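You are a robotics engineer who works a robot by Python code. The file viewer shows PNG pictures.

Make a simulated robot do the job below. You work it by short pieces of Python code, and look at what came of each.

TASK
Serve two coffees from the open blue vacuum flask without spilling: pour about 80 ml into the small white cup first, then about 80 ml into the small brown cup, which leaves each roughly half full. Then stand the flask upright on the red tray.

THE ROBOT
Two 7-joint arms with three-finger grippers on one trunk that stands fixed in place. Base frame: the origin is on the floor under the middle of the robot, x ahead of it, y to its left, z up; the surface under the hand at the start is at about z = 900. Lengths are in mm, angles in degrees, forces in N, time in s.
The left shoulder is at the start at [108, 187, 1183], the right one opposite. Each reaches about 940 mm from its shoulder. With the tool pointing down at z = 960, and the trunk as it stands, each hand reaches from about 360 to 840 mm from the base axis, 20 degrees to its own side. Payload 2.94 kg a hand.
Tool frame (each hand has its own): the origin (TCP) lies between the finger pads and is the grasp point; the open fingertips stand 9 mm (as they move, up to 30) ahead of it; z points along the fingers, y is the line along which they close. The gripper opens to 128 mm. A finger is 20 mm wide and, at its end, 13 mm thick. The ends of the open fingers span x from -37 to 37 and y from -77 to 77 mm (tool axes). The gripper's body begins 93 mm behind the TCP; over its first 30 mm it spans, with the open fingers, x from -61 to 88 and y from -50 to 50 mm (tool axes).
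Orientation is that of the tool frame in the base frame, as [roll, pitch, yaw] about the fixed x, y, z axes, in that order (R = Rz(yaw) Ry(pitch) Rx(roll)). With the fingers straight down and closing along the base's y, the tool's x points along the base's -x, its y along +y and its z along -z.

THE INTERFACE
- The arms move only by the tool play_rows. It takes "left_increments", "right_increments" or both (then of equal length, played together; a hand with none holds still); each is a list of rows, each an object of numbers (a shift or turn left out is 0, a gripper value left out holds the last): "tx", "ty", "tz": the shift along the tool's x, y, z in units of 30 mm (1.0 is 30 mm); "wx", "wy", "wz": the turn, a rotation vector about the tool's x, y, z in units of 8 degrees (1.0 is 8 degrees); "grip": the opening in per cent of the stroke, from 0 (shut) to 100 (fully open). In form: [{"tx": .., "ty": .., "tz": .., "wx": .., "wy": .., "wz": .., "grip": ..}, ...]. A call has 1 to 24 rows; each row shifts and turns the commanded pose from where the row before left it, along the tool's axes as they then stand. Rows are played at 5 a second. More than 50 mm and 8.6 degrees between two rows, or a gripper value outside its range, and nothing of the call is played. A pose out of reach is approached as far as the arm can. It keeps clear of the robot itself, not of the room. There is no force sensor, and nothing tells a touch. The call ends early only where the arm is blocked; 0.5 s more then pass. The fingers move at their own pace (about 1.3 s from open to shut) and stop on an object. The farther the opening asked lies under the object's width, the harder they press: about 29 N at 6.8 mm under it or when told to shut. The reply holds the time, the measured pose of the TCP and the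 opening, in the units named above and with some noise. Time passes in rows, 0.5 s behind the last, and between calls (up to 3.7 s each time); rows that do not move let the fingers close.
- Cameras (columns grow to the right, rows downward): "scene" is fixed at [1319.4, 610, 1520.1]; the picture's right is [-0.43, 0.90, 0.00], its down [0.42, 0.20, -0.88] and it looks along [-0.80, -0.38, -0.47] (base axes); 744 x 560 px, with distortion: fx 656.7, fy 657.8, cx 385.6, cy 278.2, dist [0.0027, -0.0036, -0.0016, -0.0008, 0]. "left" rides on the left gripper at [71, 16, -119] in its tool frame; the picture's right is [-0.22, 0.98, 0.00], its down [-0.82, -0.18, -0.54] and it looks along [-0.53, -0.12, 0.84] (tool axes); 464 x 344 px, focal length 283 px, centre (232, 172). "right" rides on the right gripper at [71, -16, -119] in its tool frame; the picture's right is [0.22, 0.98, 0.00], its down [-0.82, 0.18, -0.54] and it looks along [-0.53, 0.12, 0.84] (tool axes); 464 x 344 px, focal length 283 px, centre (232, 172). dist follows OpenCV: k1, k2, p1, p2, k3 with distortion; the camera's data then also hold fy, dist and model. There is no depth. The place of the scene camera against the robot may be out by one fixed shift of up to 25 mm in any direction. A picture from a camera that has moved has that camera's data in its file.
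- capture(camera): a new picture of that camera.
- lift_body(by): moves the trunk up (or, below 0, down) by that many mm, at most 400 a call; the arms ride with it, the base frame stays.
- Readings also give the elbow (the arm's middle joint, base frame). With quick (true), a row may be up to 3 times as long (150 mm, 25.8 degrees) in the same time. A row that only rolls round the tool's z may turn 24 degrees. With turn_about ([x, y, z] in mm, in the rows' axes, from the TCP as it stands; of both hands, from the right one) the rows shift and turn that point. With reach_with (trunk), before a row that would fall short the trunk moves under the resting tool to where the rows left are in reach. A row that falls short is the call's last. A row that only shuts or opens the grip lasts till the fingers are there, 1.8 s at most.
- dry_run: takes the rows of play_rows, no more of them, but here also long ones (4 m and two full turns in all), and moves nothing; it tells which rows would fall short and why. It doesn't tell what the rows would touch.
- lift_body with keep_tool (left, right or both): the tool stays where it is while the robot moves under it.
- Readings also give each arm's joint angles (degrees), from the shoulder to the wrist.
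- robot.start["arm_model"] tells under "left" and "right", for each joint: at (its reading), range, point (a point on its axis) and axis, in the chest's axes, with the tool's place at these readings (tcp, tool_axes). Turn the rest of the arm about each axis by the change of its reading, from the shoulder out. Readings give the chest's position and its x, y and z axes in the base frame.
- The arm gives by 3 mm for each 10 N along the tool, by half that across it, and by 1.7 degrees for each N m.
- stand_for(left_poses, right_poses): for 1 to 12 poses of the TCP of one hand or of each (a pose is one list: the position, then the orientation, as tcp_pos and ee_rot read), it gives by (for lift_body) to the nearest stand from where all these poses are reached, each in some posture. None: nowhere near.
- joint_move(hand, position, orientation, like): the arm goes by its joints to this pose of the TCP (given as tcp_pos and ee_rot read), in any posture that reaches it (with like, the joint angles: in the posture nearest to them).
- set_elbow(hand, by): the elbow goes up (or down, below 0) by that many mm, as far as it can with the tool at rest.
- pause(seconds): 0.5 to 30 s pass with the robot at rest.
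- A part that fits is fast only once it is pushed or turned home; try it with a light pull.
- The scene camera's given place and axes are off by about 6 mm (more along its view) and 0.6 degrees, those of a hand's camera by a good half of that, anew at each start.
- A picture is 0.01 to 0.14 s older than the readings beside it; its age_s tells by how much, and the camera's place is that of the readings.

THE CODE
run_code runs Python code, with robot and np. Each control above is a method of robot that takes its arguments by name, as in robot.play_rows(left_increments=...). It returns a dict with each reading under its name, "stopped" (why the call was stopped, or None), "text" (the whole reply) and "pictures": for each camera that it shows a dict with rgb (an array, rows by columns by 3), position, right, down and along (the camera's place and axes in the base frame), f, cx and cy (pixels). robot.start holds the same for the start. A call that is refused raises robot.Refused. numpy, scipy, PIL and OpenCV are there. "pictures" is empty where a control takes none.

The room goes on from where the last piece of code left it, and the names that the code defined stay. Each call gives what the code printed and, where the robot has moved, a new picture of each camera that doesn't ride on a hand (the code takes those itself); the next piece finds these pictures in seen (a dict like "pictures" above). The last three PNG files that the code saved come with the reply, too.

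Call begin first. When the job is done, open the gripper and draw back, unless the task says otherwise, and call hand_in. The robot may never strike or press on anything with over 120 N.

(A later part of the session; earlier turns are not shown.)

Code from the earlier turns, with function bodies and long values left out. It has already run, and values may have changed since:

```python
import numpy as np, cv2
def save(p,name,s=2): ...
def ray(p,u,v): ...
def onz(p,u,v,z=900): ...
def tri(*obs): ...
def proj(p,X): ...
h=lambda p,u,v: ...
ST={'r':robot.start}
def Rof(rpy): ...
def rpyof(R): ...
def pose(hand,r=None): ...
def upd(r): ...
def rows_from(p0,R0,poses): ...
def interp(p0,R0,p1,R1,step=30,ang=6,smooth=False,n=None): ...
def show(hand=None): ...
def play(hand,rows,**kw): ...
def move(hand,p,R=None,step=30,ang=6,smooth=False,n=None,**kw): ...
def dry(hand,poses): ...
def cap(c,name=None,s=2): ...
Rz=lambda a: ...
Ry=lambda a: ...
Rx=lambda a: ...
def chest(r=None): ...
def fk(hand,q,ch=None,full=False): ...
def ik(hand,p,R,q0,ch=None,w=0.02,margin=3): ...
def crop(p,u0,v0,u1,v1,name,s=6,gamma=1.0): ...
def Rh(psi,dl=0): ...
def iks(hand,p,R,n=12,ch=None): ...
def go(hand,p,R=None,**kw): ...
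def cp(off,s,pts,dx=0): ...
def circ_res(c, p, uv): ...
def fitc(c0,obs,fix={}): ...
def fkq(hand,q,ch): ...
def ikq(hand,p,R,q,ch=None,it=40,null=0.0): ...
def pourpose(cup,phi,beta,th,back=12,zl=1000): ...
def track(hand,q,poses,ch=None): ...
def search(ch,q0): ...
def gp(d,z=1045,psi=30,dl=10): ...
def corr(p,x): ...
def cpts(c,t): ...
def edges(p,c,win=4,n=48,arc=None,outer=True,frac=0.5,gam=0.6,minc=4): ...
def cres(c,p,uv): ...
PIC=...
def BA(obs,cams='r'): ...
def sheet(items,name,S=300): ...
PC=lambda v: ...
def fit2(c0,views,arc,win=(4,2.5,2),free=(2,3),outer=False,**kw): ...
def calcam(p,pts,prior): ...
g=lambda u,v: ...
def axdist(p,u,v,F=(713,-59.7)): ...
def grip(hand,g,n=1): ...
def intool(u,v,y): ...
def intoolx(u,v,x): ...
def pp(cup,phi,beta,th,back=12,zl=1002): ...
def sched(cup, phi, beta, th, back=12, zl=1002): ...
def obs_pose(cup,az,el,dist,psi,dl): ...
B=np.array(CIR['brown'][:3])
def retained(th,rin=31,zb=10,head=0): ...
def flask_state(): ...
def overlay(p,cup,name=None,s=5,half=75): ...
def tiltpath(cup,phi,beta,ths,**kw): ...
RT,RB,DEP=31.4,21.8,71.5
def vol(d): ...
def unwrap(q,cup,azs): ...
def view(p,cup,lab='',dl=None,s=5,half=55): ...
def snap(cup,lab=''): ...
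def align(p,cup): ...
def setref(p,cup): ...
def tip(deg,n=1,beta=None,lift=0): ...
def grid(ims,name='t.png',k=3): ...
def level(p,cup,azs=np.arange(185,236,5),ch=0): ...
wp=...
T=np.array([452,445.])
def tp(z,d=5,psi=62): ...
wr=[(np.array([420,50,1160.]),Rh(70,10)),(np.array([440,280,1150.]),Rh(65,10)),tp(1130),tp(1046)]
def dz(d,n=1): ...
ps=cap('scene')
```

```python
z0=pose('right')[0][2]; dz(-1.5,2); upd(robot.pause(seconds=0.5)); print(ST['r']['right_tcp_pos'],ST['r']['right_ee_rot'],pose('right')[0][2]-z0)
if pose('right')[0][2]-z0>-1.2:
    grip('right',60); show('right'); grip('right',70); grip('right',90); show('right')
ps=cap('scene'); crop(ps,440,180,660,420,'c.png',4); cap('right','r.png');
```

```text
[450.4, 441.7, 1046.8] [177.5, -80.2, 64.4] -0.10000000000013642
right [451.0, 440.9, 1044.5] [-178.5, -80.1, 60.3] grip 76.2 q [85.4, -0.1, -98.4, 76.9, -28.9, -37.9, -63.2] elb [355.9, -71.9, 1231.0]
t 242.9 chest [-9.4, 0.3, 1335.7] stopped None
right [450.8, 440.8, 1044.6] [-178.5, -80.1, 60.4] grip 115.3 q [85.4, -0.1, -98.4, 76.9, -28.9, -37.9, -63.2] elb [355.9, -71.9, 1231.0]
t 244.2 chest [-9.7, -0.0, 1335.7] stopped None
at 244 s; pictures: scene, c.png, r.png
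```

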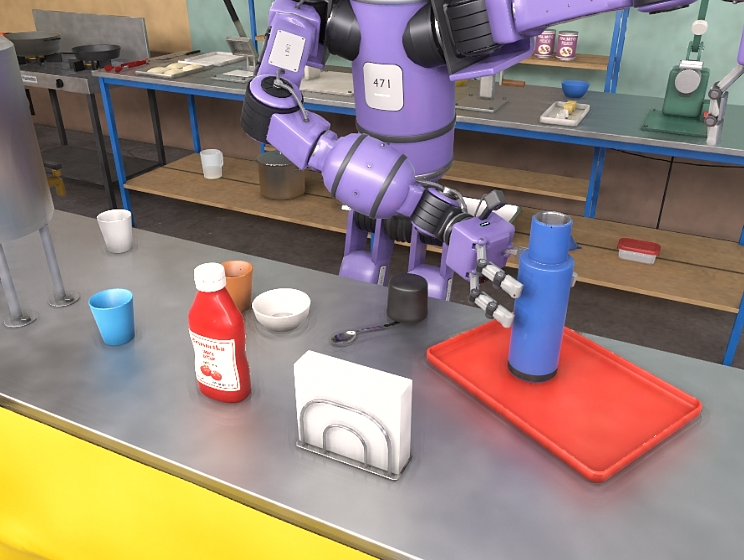

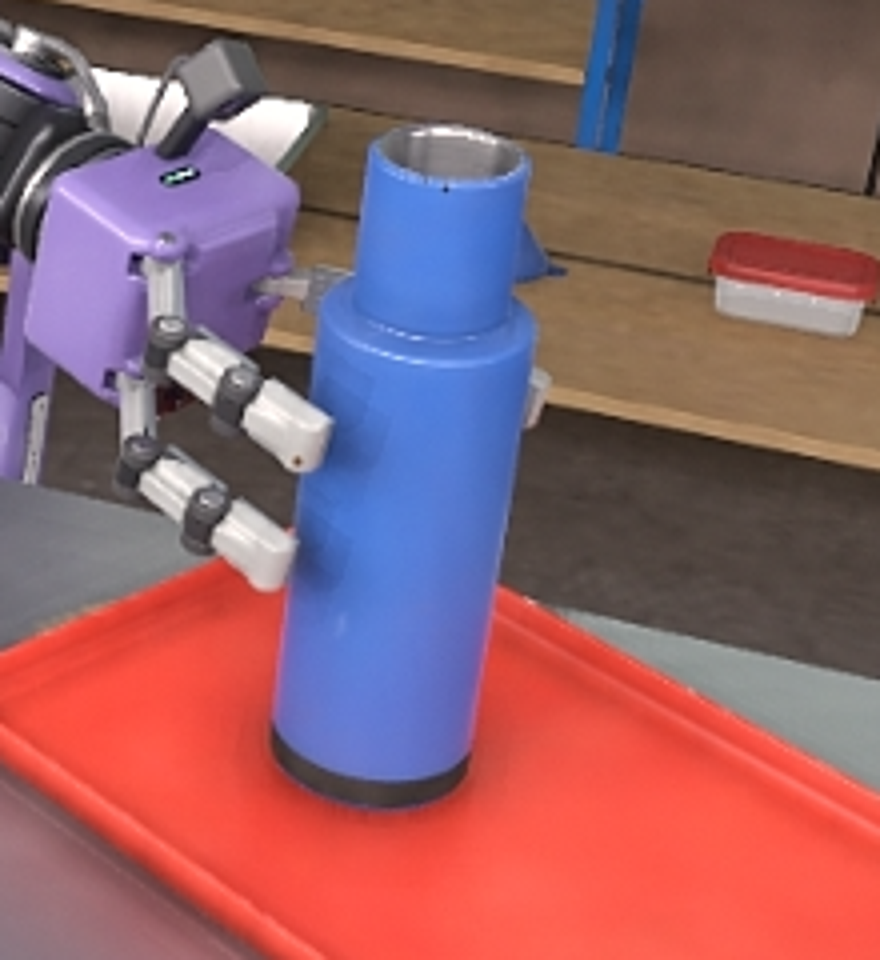

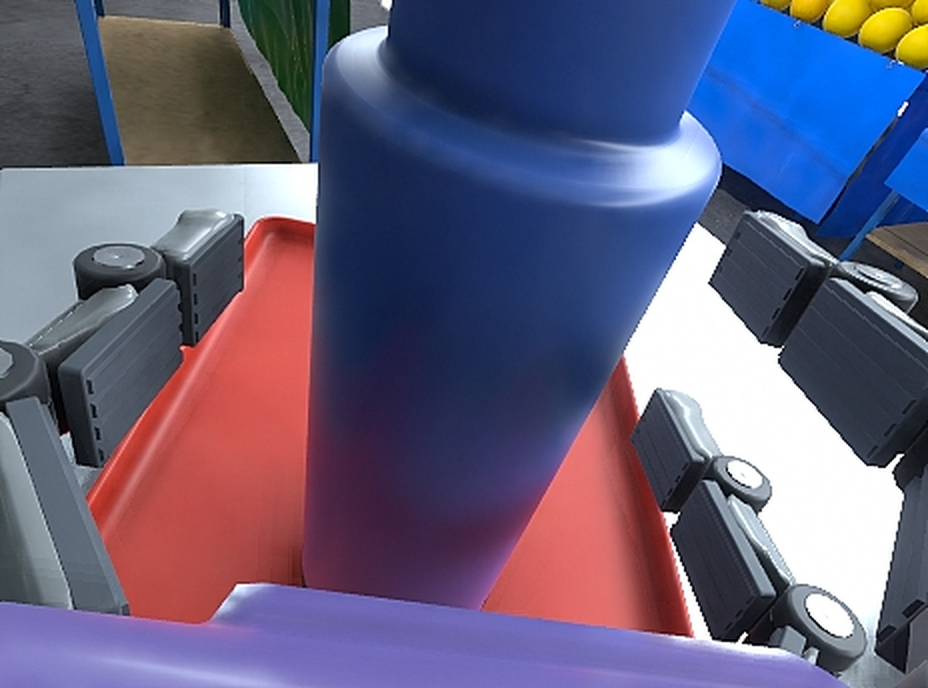

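```python
P,R=pose('right')
wr=[(P-100*R[:,2]+[0,0,15],R),(np.array([420,250,1180.]),Rh(62,20)),(np.array([480,-70,1150.]),Rh(50,55))]
print(dry('right',wr))
go('right',*wr[0],step=15); grip('right',100); pf=cap('right','r0.png')
go('right',*wr[1]); go('right',*wr[2]); upd(robot.pause(seconds=0.6)); show('right'); PIC['pr20']=cap('right','r1.png')
w2=(np.array([440,-250,1230.]),Rh(60,75)); print(dry('right',[w2]))
go('right',*w2); upd(robot.pause(seconds=0.6)); show('right'); PIC['pr21']=cap('right','r2.png')
```

```text
every row is in reach
right [479.4, -70.8, 1152.2] [179.6, -35.1, 50.2] grip 127.9 q [141.1, 60.4, -146.3, 128.0, 58.1, -7.7, -116.9] elb [256.9, -353.4, 1595.9]
t 251.8 chest [-12.0, 0.5, 1336.5] stopped None
right hand would fall short: row 1 (row 1: joint 7 at its end (1 is at the shoulder); short by 121.0 mm and 13.0 degrees; another posture of the arm reaches the last pose; with reach_with the robot looks for a place from which the rows are in reach)
time: 255.8
left_tcp_pos: [399.2, 681.6, 1290.1]
left_ee_rot: [179.9, -14.7, 169.9]
left_grip_width: 102.1
left_joint angles: [96.3, 93.4, -82.4, 49.5, 93.2, -112.9, -34.9]
left_elbow: [167.2, 516.3, 1453.2]
right_tcp_pos: [458.7, -154.0, 1190.5]
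right_ee_rot: [179.5, -25.5, 54.5]
right_grip_width: 127.9
right_joint angles: [54.6, 71.4, -26.3, 125.3, 88.9, -84.0, -172.8]
right_elbow: [226.9, -501.5, 1290.9]
right hand out of reach, approached as far as the arm can: row 4 (row 4: joint 7 at its end (1 is at the shoulder); short by 20.0 mm and 3.0 degrees)
right joints allow a turn about the tool's z of: [340.0, 0.0]
trunk travel left (down, up): [-540.0, 7.0]
chest position: [-10.4, 0.3, 1335.5]
chest axes: [[0.9885, -0.0001, -0.1514], [0.0, 1.0, -0.0003], [0.1514, 0.0003, 0.9885]]
Traceback (most recent call last):
  File "code53", line 8, in <module>
    go('right',*w2); upd(robot.pause(seconds=0.6)); show('right'); PIC['pr21']=cap('right','r2.png')
    ~~^^^^^^^^^^^^^
  File "code10", line 7, in go
    print(r['text']); raise RuntimeError('short %.1f mm %.1f deg'%(e,a))
                      ^^^^^^^^^^^^^^^^^^^^^^^^^^^^^^^^^^^^^^^^^^^^^^^^^^
RuntimeError: short 105.5 mm 11.9 deg
at 256 s; pictures: scene, r0.png, r1.png
```

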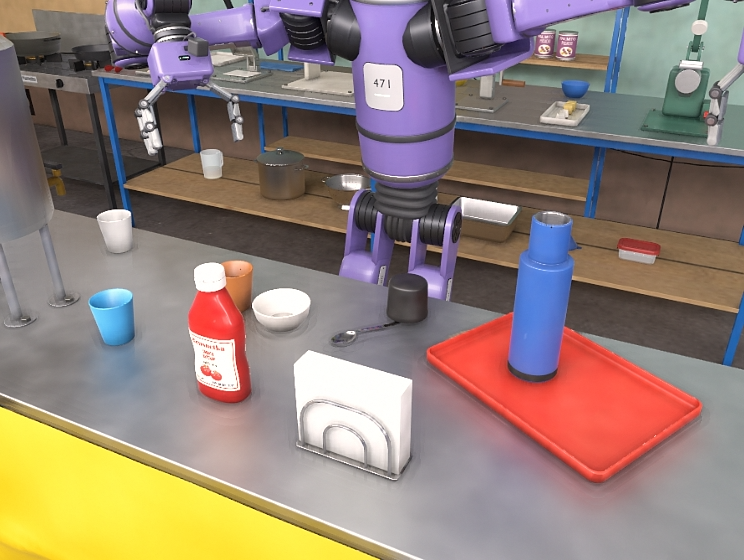

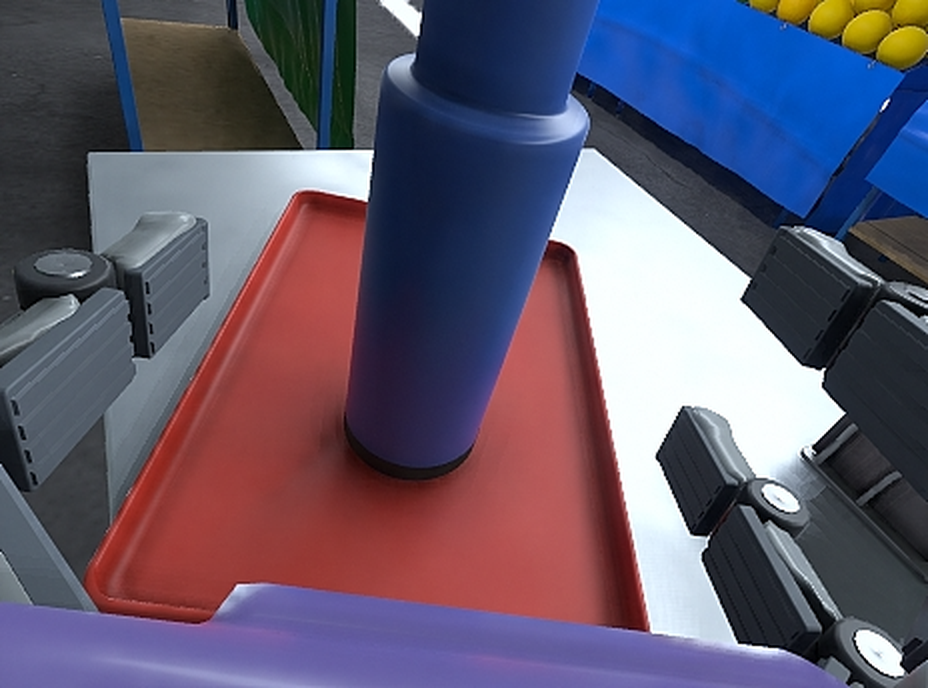

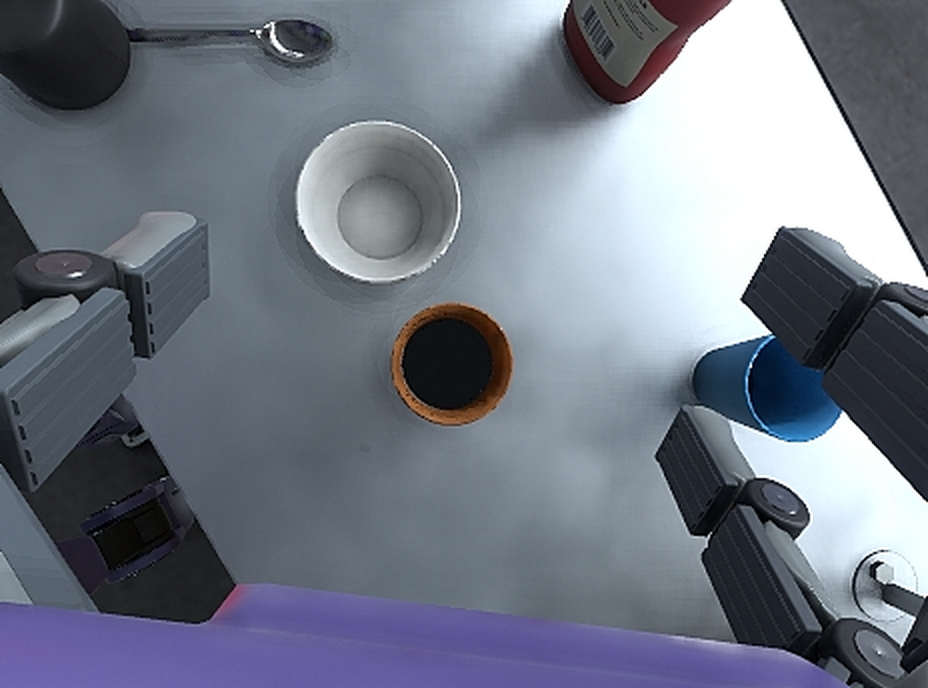

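```python
q=PC('pr20'); c,e,ob=fit2([*B[:2],948,27.5],[(q,(0,350))],None,free=(0,1,3),win=(3,2)); c2,e2,ob2=fit2([*B,33.2],[(q,(0,350))],None,free=(0,1,3),outer=True,win=(3,2))
print('brown coffee disc',c,'rim',c2,'model r at 29 mm',RT+(RB-RT)*29/DEP)
crop(PIC['pr20'],160,130,290,250,'c.png',6)
cands=[(np.array([390,-340,1190.]),Rh(-20,60)),(np.array([390,-320,1190.]),Rh(-40,60))]
for w in cands:
    mid=(np.array([440,-200,1200.]),Rh(10,62)); t=dry('right',[mid,w]); print(t)
    if t.startswith('every'):
        go('right',*mid); go('right',*w,step=20); upd(robot.pause(seconds=0.6)); PIC['pr21']=cap('right','r2.png'); show('right'); break
```

```text
brown coffee disc [486.72 -85.83 948.    27.23] rim [485.8  -85.99 976.37  33.48] model r at 29 mm 27.506293706293707
every row is in reach
right [390.0, -339.5, 1190.0] [179.5, -30.1, -19.6] grip 127.9 q [22.1, 118.9, -12.4, 142.4, 77.3, -61.6, -97.6] elb [46.2, -516.2, 1507.3]
t 260.4 chest [-9.6, 0.3, 1336.2] stopped None
at 260 s; pictures: scene, c.png, r2.png
```

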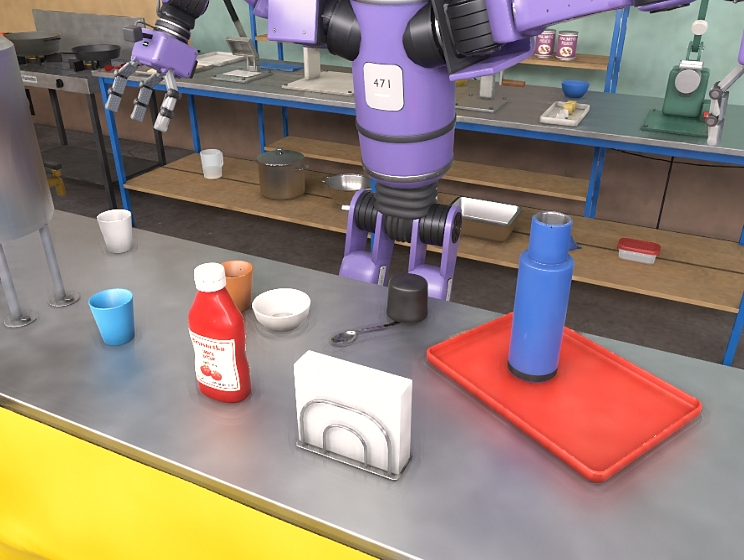

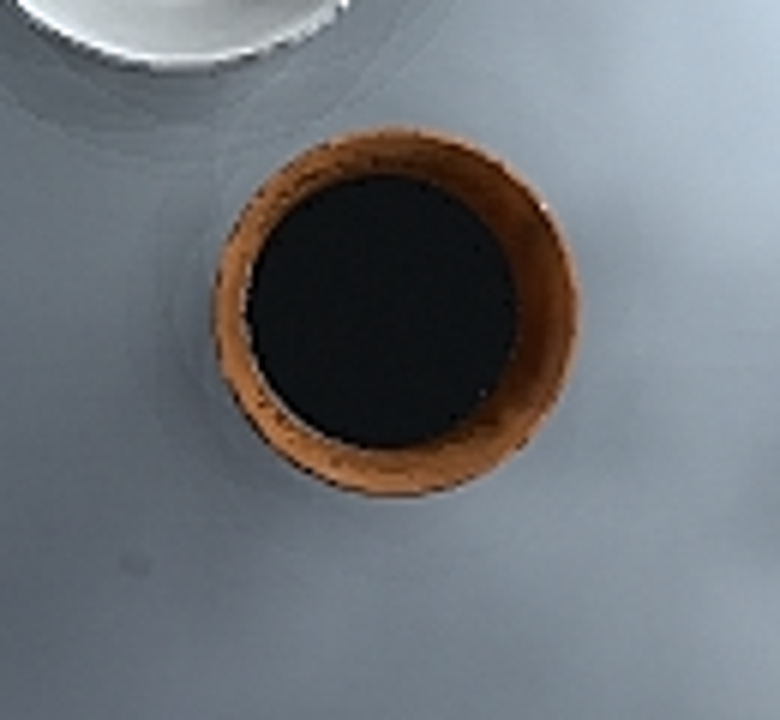

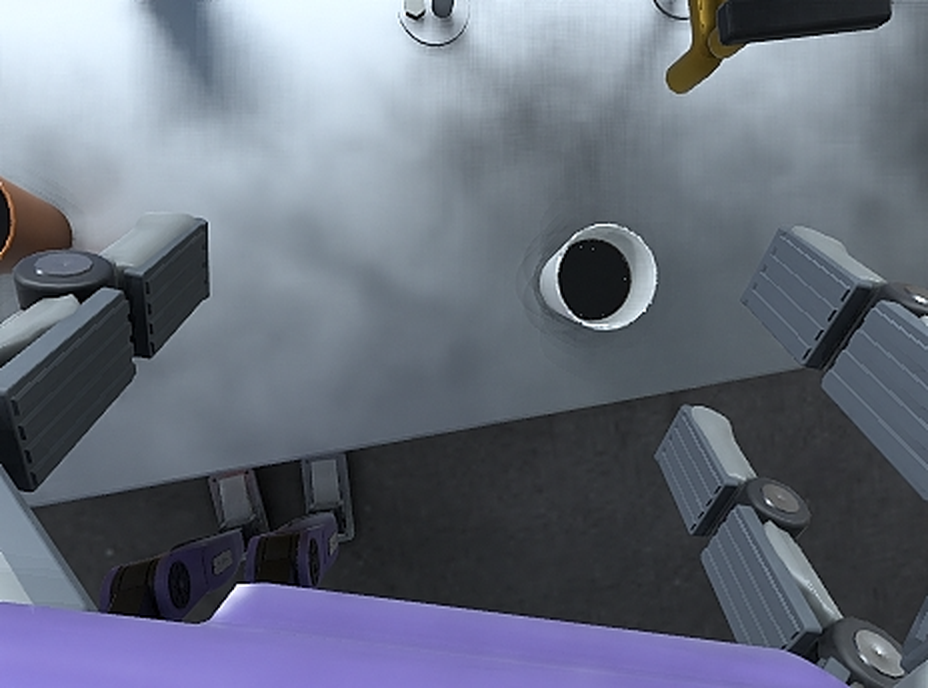

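Request:
hand_in()

```text
Handed in.
```

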